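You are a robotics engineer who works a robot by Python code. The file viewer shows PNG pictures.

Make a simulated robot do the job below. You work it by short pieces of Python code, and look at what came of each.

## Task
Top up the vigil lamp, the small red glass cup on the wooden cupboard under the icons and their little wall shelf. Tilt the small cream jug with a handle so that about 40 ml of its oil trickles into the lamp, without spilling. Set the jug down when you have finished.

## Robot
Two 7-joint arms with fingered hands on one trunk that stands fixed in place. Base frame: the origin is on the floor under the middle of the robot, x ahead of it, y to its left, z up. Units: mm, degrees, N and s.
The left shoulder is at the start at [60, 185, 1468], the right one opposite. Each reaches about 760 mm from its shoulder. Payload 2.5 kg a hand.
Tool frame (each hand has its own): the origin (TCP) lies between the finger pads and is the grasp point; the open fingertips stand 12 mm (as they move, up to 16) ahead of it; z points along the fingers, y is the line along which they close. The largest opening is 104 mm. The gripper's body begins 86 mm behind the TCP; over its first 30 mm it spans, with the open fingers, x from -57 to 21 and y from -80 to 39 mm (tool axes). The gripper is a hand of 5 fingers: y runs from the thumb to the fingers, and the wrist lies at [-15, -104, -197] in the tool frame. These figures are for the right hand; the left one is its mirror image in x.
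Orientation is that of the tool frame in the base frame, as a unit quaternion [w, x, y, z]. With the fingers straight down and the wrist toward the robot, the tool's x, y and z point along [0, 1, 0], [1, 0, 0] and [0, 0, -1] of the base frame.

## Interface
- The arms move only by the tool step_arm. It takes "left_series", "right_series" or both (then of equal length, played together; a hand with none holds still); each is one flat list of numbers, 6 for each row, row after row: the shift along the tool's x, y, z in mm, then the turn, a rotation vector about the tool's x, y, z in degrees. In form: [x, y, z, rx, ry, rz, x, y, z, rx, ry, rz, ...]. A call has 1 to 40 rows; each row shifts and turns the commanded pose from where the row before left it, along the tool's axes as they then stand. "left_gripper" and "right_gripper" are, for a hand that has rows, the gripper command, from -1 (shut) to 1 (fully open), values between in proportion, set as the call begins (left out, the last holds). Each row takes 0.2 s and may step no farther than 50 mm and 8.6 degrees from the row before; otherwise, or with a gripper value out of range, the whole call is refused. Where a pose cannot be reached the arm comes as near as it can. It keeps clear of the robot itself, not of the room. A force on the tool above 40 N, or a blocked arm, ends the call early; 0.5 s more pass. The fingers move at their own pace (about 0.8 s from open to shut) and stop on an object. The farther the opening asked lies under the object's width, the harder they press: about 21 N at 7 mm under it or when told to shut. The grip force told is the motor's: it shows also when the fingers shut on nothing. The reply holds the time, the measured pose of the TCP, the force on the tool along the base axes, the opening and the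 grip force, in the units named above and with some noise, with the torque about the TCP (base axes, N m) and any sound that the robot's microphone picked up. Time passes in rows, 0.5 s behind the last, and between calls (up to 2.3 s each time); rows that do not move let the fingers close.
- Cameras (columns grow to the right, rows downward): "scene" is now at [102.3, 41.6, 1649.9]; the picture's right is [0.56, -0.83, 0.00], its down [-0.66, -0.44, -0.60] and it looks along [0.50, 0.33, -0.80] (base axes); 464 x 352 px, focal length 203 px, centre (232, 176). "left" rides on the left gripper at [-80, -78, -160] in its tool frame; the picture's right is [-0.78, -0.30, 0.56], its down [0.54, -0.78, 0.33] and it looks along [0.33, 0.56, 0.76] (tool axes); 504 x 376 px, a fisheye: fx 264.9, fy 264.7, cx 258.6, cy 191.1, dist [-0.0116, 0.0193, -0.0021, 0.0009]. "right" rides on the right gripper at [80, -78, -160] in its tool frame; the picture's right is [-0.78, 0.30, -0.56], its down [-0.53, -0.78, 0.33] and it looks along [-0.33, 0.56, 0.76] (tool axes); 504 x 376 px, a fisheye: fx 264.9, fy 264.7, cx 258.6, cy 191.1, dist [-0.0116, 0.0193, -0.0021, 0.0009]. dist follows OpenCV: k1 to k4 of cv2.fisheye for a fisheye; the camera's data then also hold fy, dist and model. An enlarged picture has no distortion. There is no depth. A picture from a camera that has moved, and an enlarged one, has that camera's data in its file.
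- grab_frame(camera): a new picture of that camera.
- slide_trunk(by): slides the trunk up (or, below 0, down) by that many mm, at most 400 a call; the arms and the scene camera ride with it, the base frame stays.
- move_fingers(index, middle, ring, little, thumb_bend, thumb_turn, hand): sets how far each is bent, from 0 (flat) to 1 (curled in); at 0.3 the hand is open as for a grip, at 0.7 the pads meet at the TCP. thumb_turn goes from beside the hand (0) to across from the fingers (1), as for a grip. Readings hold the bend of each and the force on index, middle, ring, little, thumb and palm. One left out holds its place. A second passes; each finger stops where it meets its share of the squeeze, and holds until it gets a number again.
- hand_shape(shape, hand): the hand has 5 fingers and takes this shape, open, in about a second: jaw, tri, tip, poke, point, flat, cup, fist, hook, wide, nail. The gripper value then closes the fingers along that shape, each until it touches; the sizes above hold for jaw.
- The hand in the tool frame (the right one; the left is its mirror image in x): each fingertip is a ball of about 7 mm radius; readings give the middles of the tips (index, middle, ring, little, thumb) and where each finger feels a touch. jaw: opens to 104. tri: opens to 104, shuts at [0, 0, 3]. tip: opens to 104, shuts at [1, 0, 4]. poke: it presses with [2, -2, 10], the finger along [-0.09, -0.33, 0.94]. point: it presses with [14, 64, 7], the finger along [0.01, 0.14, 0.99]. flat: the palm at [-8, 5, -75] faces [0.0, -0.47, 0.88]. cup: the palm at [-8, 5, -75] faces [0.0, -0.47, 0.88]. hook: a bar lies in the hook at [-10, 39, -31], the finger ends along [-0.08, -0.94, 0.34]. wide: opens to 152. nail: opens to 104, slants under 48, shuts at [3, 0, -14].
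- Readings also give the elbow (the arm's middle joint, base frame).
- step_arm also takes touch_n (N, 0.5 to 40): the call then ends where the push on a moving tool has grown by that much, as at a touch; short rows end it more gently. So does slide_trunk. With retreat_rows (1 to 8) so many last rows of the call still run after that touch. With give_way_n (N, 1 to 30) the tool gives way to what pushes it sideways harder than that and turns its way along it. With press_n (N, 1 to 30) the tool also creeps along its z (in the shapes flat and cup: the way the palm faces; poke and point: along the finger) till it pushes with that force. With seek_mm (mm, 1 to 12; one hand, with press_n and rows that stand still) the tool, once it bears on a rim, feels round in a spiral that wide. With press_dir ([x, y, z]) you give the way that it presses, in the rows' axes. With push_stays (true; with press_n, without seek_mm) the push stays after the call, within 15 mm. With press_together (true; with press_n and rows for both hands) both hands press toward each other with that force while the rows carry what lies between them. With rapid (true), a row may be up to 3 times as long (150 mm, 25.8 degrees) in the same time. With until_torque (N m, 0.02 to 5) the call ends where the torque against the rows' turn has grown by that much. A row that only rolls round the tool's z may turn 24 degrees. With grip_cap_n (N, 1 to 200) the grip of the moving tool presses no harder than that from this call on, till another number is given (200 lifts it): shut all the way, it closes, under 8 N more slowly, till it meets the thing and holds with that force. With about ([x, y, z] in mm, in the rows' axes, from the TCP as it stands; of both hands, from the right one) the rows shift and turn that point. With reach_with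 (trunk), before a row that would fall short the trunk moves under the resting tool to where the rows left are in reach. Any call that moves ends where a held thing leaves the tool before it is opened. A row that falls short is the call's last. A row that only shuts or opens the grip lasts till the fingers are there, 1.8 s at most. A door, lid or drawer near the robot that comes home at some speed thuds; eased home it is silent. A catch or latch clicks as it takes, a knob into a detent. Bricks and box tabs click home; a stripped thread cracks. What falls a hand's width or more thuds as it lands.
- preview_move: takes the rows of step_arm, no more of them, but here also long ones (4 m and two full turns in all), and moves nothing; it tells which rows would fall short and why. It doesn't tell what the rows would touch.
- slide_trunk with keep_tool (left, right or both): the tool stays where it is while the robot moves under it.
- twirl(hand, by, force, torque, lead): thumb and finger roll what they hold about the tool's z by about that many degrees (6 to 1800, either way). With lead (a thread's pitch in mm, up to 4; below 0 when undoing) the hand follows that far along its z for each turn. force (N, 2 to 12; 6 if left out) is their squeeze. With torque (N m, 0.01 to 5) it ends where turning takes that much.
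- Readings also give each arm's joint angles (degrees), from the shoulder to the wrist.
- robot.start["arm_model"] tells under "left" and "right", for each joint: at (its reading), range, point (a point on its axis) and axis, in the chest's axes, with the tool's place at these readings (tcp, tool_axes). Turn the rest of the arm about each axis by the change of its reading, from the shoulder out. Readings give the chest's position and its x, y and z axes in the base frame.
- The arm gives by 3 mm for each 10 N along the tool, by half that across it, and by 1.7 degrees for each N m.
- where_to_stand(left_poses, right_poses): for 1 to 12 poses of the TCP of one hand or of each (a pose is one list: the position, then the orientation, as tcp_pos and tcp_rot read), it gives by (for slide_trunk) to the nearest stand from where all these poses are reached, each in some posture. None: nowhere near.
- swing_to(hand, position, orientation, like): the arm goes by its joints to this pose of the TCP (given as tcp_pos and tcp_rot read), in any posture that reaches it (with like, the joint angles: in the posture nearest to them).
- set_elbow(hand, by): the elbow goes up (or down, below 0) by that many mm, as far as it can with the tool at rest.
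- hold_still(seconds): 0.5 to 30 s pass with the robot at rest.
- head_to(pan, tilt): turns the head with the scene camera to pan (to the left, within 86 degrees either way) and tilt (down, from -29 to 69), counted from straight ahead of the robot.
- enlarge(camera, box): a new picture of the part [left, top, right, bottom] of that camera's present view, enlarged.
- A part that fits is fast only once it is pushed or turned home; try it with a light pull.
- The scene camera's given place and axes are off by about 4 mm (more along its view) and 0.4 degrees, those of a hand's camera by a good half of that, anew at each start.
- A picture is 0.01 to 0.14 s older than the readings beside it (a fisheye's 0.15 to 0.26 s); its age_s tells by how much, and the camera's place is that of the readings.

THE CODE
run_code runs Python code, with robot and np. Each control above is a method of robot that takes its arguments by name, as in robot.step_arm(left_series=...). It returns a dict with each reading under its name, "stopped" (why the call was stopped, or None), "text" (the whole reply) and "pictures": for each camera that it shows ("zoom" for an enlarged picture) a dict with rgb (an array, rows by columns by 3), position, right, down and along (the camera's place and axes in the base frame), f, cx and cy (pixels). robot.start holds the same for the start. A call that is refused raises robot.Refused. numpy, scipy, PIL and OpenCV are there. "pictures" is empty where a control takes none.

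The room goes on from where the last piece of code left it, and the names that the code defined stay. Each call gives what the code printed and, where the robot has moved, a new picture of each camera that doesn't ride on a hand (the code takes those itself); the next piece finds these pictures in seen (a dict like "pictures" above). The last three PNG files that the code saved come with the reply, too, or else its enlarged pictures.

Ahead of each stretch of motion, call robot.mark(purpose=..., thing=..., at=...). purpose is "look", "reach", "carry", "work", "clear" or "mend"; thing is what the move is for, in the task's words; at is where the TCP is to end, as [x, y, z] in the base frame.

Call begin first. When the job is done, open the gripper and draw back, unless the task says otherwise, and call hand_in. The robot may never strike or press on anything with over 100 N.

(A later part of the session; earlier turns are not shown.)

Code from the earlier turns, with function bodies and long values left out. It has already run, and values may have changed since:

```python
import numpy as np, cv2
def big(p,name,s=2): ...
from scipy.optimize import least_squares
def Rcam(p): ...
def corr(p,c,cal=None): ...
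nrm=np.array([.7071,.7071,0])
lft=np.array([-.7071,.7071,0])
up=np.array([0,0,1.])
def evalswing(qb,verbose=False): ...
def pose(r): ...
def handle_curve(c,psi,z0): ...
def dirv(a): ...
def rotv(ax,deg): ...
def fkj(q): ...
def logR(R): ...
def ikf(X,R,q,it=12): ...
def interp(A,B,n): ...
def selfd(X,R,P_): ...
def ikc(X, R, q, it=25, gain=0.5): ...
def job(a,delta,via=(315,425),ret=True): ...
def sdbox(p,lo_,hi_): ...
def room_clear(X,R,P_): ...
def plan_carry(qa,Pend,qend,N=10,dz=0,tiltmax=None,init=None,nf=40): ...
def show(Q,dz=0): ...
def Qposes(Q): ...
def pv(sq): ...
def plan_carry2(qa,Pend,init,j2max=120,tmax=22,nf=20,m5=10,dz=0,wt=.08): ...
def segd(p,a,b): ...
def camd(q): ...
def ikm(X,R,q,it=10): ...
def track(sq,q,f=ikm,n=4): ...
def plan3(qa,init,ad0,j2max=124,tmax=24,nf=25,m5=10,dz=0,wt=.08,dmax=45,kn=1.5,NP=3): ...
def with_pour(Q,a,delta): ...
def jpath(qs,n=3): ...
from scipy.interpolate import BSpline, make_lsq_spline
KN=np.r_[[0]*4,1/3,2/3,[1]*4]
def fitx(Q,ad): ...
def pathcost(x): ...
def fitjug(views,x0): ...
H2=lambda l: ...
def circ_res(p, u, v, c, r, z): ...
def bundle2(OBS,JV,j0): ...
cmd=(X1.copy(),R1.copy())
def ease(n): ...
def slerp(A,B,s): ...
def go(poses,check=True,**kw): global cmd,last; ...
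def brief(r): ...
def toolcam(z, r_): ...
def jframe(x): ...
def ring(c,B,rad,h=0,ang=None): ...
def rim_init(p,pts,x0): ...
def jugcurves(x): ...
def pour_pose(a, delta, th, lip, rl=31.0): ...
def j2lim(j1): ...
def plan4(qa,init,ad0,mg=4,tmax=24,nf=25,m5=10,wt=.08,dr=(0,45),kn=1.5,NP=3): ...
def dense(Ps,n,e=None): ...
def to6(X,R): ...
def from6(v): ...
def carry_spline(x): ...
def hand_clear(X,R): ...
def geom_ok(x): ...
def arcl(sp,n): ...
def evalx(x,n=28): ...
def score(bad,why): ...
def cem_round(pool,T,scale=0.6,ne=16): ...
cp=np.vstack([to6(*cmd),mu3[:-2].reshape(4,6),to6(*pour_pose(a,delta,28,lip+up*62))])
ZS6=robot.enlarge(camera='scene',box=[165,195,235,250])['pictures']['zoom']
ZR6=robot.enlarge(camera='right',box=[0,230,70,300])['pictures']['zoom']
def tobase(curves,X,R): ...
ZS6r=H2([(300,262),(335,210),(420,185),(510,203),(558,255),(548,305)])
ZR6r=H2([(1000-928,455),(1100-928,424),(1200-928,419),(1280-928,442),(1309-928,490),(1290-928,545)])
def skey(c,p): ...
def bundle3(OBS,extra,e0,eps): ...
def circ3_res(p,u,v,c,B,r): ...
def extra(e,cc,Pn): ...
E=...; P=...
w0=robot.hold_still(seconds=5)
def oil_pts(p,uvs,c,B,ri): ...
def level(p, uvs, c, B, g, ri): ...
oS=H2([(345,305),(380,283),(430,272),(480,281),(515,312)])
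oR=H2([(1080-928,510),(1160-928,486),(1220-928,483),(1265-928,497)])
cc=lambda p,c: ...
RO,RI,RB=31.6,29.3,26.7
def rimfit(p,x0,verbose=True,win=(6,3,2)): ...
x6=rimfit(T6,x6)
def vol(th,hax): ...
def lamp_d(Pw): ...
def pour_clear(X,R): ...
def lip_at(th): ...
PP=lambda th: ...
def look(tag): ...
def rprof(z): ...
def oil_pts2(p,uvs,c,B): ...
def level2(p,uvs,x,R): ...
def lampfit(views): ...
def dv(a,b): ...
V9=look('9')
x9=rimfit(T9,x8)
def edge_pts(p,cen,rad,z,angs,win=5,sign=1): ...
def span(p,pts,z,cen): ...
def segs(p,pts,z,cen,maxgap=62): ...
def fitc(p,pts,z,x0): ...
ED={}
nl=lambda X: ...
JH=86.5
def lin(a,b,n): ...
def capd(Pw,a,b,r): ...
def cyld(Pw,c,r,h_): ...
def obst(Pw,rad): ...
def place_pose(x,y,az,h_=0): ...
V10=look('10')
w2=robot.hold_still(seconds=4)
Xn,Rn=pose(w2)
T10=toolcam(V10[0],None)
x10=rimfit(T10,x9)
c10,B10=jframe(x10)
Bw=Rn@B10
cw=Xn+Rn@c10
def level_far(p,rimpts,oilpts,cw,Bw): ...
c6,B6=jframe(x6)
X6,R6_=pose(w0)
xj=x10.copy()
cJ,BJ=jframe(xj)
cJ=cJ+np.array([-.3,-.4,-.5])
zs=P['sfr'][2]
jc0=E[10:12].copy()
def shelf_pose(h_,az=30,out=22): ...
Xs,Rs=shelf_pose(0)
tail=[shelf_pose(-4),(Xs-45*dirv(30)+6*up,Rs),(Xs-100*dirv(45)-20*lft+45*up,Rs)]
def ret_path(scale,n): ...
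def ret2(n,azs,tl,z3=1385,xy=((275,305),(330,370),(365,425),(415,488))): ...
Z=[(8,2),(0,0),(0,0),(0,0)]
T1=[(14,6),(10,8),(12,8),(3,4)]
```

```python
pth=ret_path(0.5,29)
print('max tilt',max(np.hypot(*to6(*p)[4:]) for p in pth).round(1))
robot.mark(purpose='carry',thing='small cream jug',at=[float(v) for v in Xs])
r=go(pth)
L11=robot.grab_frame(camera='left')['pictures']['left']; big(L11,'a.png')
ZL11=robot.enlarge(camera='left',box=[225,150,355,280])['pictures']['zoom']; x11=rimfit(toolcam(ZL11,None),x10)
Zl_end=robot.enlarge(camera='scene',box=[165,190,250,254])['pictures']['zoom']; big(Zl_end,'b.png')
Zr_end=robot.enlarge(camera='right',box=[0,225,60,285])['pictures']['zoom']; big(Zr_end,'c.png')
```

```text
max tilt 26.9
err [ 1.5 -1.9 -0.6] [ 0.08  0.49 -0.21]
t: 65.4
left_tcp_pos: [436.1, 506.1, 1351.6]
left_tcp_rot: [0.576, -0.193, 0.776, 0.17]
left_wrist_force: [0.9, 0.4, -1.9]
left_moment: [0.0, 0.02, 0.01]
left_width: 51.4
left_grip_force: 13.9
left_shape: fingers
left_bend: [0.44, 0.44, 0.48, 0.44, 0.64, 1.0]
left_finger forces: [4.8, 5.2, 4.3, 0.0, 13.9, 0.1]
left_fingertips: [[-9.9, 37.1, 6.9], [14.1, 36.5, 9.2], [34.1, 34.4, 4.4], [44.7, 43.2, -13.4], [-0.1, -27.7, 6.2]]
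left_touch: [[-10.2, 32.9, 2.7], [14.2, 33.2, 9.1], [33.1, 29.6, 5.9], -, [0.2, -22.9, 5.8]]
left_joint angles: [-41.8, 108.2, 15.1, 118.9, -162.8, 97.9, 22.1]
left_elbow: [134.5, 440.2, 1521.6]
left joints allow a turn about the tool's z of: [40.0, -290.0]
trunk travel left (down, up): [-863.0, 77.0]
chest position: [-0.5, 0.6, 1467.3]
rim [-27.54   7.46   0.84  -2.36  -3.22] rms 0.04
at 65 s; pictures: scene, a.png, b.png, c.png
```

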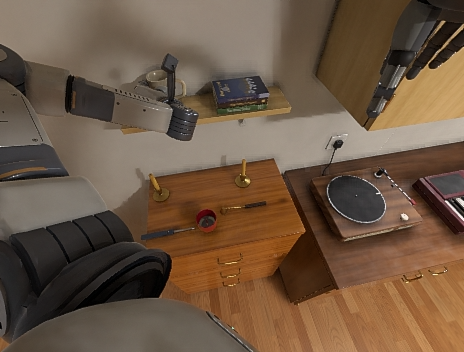

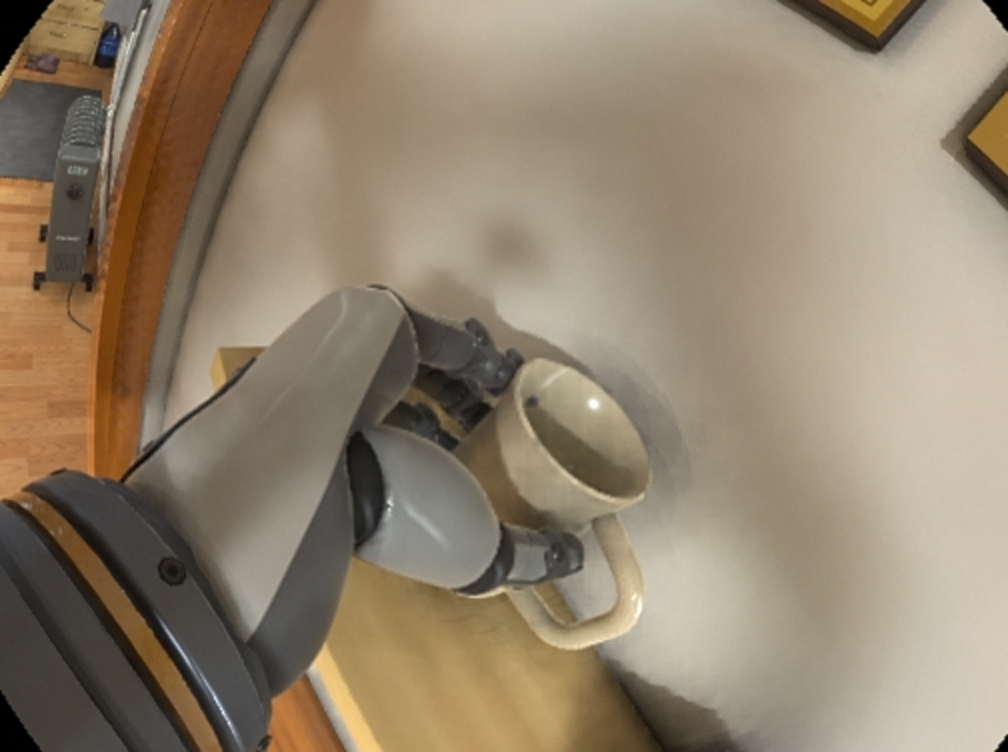

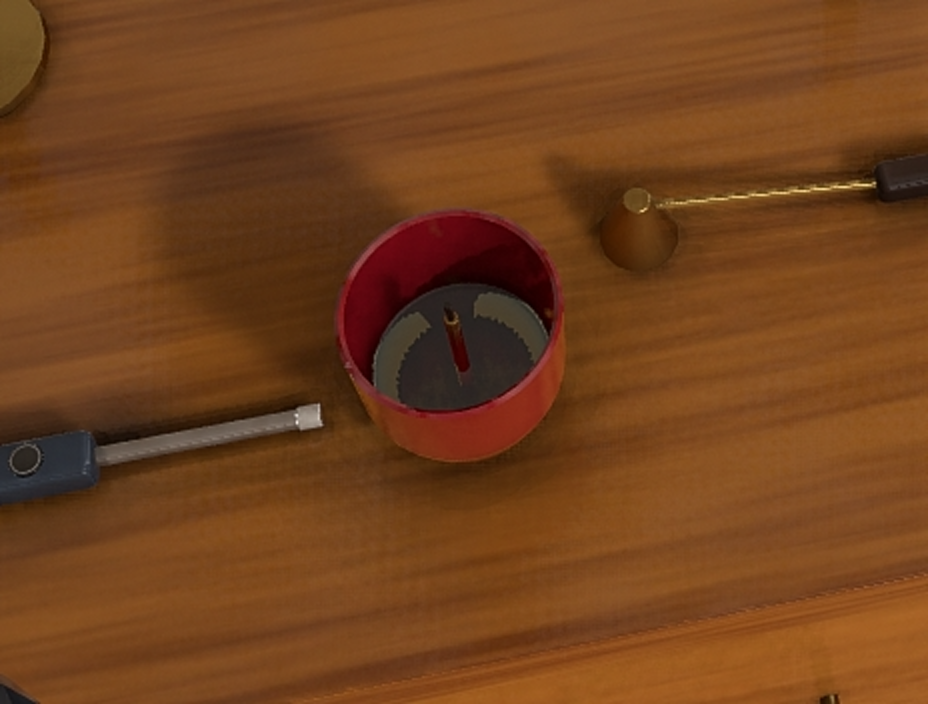

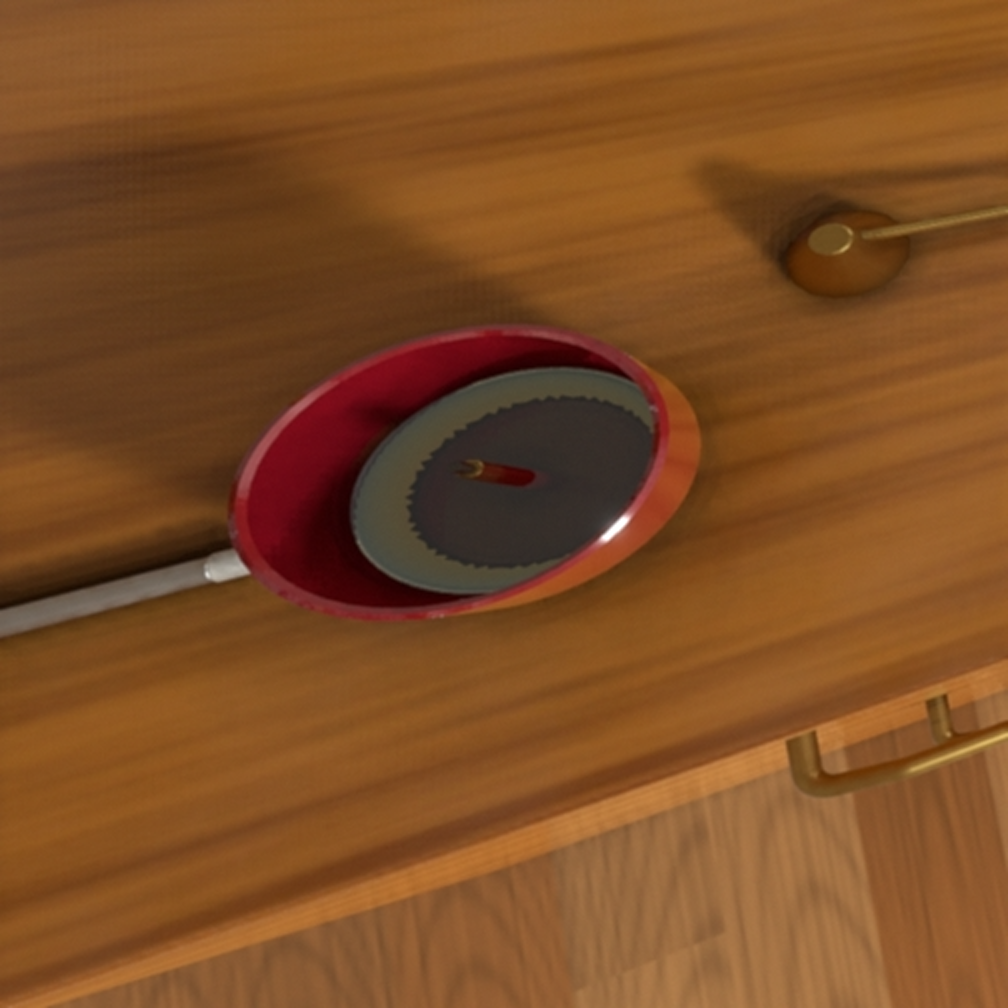

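```python
Xh,Rh=cmd
r=go([(Xh-up*d,Rh) for d in (3,6,8,10,11.5,13,14.5,16,17.5)],touch_n=2.5)
```

```text
STOPPED stopped in row 9 (left hand): the force on the tool changed by as much as was asked; the commanded pose now lies on the row's line, as far along as the tool got
err [0. 0. 0.] [0. 0. 0.]
t: 67.9
left_tcp_pos: [436.0, 505.9, 1337.5]
left_tcp_rot: [0.578, -0.193, 0.774, 0.172]
left_wrist_force: [0.2, -0.2, 0.2]
left_moment: [0.03, 0.05, 0.0]
left_width: 51.4
left_grip_force: 14.2
left_shape: fingers
left_bend: [0.44, 0.44, 0.48, 0.44, 0.64, 1.0]
left_finger forces: [4.9, 5.3, 4.4, 0.1, 13.7, 0.1]
left_fingertips: [[-9.9, 37.1, 6.9], [14.1, 36.5, 9.2], [34.1, 34.4, 4.4], [44.7, 43.2, -13.4], [-0.1, -27.7, 6.2]]
left_touch: [[-10.5, 32.5, 2.9], [14.2, 32.6, 8.9], [32.5, 29.9, 4.9], -, [0.8, -22.5, 5.6]]
left_joint angles: [-42.3, 120.6, 4.9, 117.7, -155.8, 93.9, 36.9]
left_elbow: [165.4, 416.4, 1559.4]
left joints allow a turn about the tool's z of: [50.0, -280.0]
trunk travel left (down, up): [-863.0, 77.0]
chest position: [-0.0, -1.1, 1468.7]
stopped in row 9 (left hand): the force on the tool changed by as much as was asked; the commanded pose now lies on the row's line, as far along as the tool got
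at 68 s; pictures: scene
```

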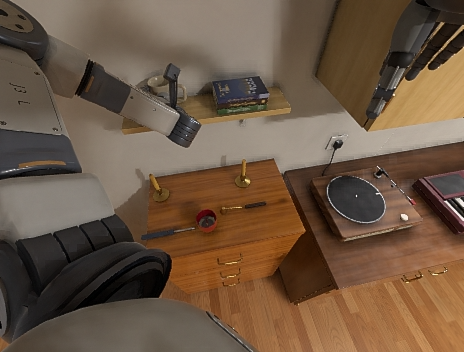

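```python
Xh,Rh=cmd
Xend=Xh-105*dirv(40)-25*lft+40*up
robot.mark(purpose='clear',thing='small cream jug',at=[float(v) for v in Xend])
r=robot.move_fingers(index=0.35,middle=0.35,ring=0.35,little=0.35,thumb_bend=0.47,hand='left'); last=r; brief(r)
ZL12=robot.enlarge(camera='left',box=[190,150,370,330])['pictures']['zoom']; big(ZL12,'a.png')
x12=rimfit(toolcam(ZL12,None),x11,win=(10,5,3,2)); Xn,Rn=pose(r); c,B=jframe(x12); print((Xn+Rn@c).round(1),np.degrees(np.arccos((Rn@B)[2,2])).round(1))
```

```text
t: 69.2
left_tcp_pos: [436.1, 505.8, 1337.5]
left_tcp_rot: [0.578, -0.193, 0.774, 0.172]
left_wrist_force: [-0.6, -0.5, -0.9]
left_mean force: [-0.08, -0.03, 0.06]
left_moment: [0.0, -0.01, -0.02]
left_width: 75.9
left_grip_force: 0.1
left_shape: fingers
left_bend: [0.35, 0.34, 0.35, 0.35, 0.46, 1.0]
left_finger forces: [0.1, 0.0, 0.1, 0.0, 0.0, 0.1]
left_fingertips: [[-6.3, 51.7, 4.5], [11.2, 53.7, 4.7], [28.1, 53.2, 0.0], [43.5, 52.9, -16.7], [5.2, -38.5, 3.2]]
left_joint angles: [-42.3, 120.6, 4.9, 117.8, -155.8, 93.9, 36.9]
left_elbow: [165.4, 416.4, 1559.4]
trunk travel left (down, up): [-863.0, 77.0]
chest position: [0.1, -1.1, 1468.7]
rim [-27.61   8.01   1.5   -2.28  -3.28] rms 0.06
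[ 440.5  516.2 1364. ] 0.5
at 69 s; pictures: scene, a.png
```

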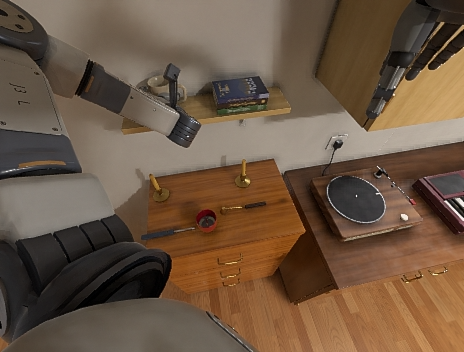

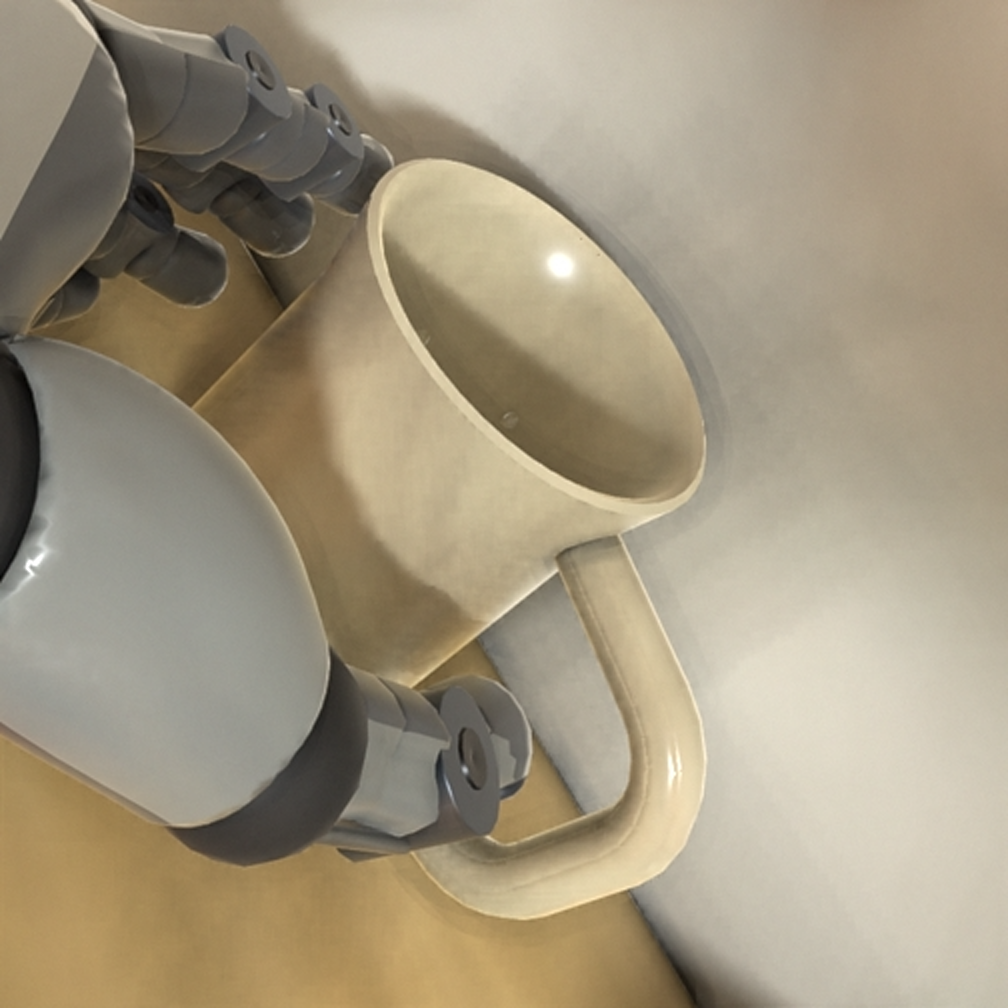

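```python
Xh,Rh=cmd
Xb=Xh-50*dirv(30)+6*up
p1=[(Xh+(Xb-Xh)*s,Rh) for s in (0.1,0.35,0.68,1.0)]
Xend=Xh-110*dirv(45)-40*lft+40*up; Pc=Xb-28*dirv(33)+6*up
p2=[((1-s)**2*Xb+2*s*(1-s)*Pc+s*s*Xend,Rh) for s in (0.25,0.52,0.77,0.93,1)]
print(pv([cmd]+p1+p2))
if pv([cmd]+p1+p2)[0] is None:
    robot.mark(purpose='clear',thing='small cream jug',at=[float(v) for v in Xend])
    r=go(p1)
    if r and not r['stopped']: r=go(p2,left_gripper=1.0)
    L13=robot.grab_frame(camera='left')['pictures']['left']; big(L13,'a.png')
    big(robot.enlarge(camera='scene',box=[120,50,320,200])['pictures']['zoom'],'b.png')
    big(robot.enlarge(camera='scene',box=[130,150,310,286])['pictures']['zoom'],'c.png')
```

```text
(None, 'every row is in reach')
err [-0.4 -0.7  0.5] [-0.09 -0.02 -0.07]
t: 70.4
left_tcp_pos: [392.3, 480.2, 1344.0]
left_tcp_rot: [0.578, -0.193, 0.774, 0.171]
left_wrist_force: [-0.1, 0.1, -0.3]
left_moment: [0.02, 0.01, 0.03]
left_width: 75.8
left_grip_force: 0.1
left_shape: fingers
left_bend: [0.35, 0.35, 0.35, 0.35, 0.45, 1.0]
left_finger forces: [0.0, 0.0, 0.0, 0.0, 0.1, 0.0]
left_fingertips: [[-6.3, 51.7, 4.5], [10.8, 52.1, 3.9], [28.1, 53.2, 0.0], [43.5, 52.9, -16.7], [5.0, -37.2, 2.2]]
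left_joint angles: [-35.6, 129.2, -6.7, 130.6, -150.9, 97.4, 49.8]
left_elbow: [172.1, 396.8, 1594.3]
left joints allow a turn about the tool's z of: [50.0, -50.0]
trunk travel left (down, up): [-863.0, 77.0]
chest position: [-0.1, -1.1, 1468.2]
err [-0.5 -0.6  1.4] [-0.09 -0.02 -0.07]
t: 71.9
left_tcp_pos: [386.0, 399.2, 1378.9]
left_tcp_rot: [0.578, -0.193, 0.774, 0.171]
left_wrist_force: [-0.7, -0.5, -0.1]
left_moment: [0.0, 0.01, 0.0]
left_width: 98.7
left_grip_force: 0.0
left_shape: jaw
left_bend: [0.3, 0.3, 0.3, 0.3, 0.34, 0.99]
left_finger forces: [0.0, 0.0, 0.0, 0.0, 0.0, 0.0]
left_fingertips: [[-6.0, 58.0, 3.7], [11.3, 58.6, 4.2], [27.9, 59.8, 0.6], [43.0, 56.4, -19.6], [0.3, -59.4, 2.2]]
left_joint angles: [-39.1, 136.3, 12.8, 140.0, -133.3, 111.2, 51.8]
left_elbow: [201.7, 369.1, 1606.7]
left joints allow a turn about the tool's z of: [20.0, -230.0]
trunk travel left (down, up): [-863.0, 77.0]
chest position: [-0.1, 0.6, 1467.0]
at 72 s; pictures: scene, a.png, b.png, c.png
```

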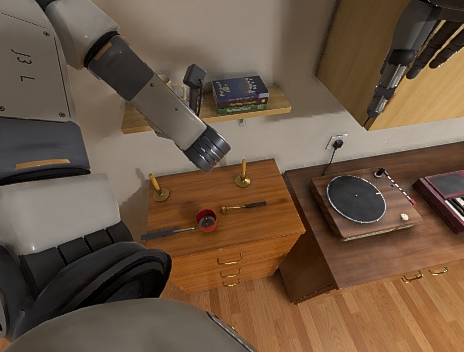

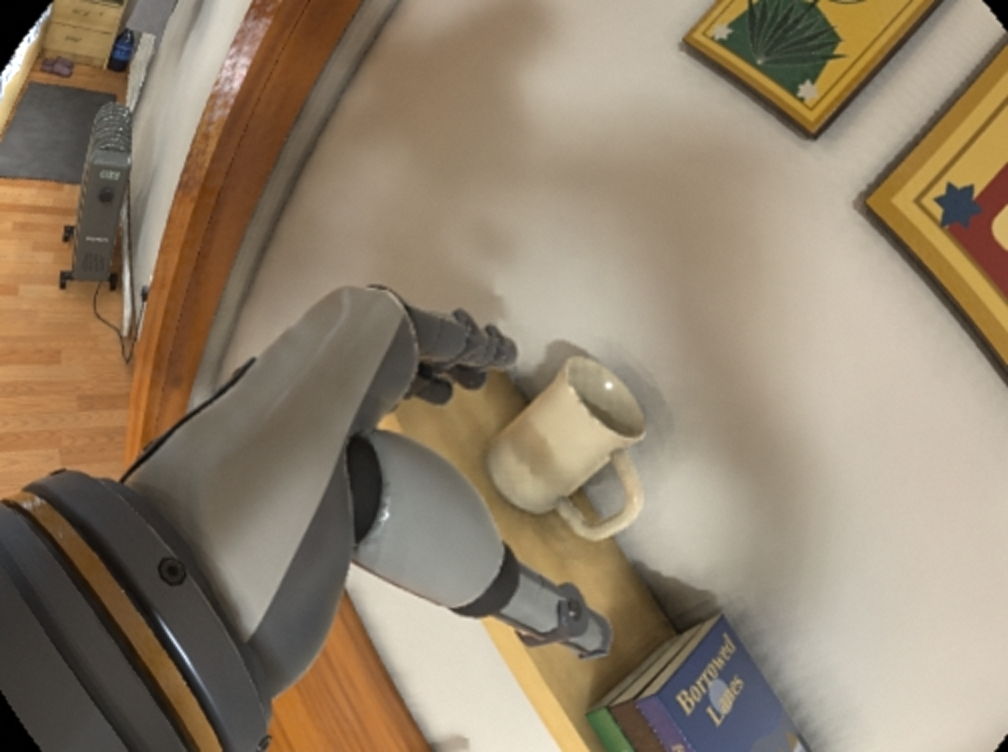

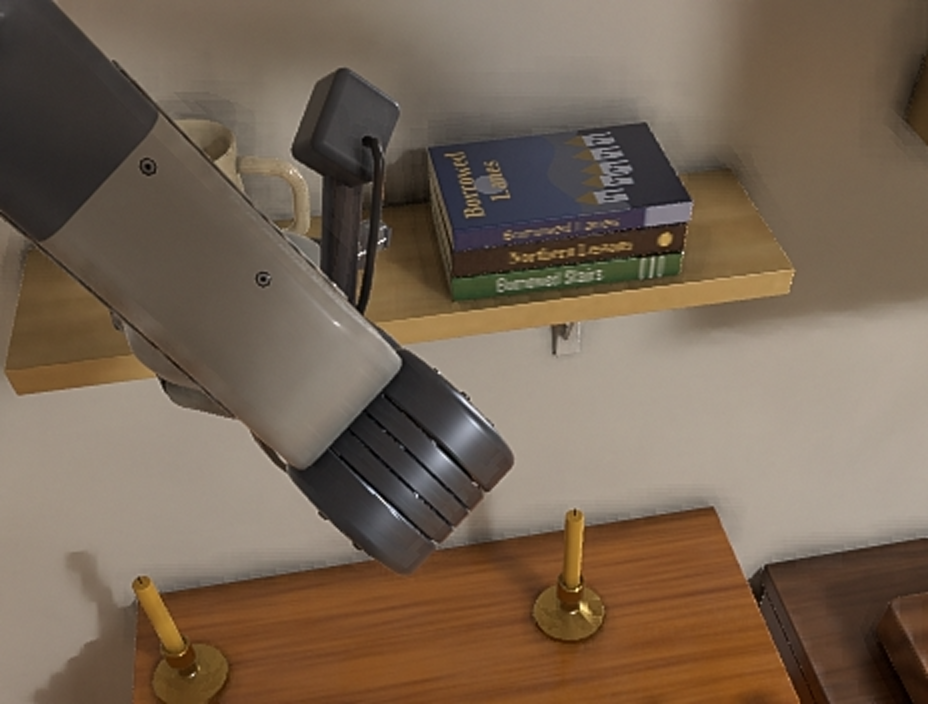

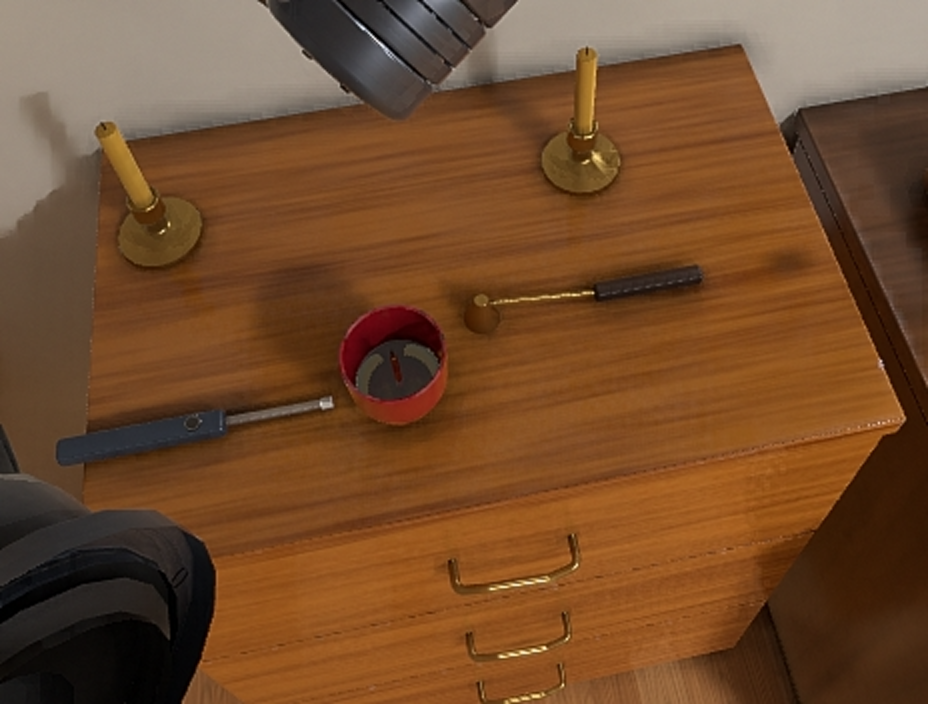

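Request:
hand_in()

```text
Handed in.
```

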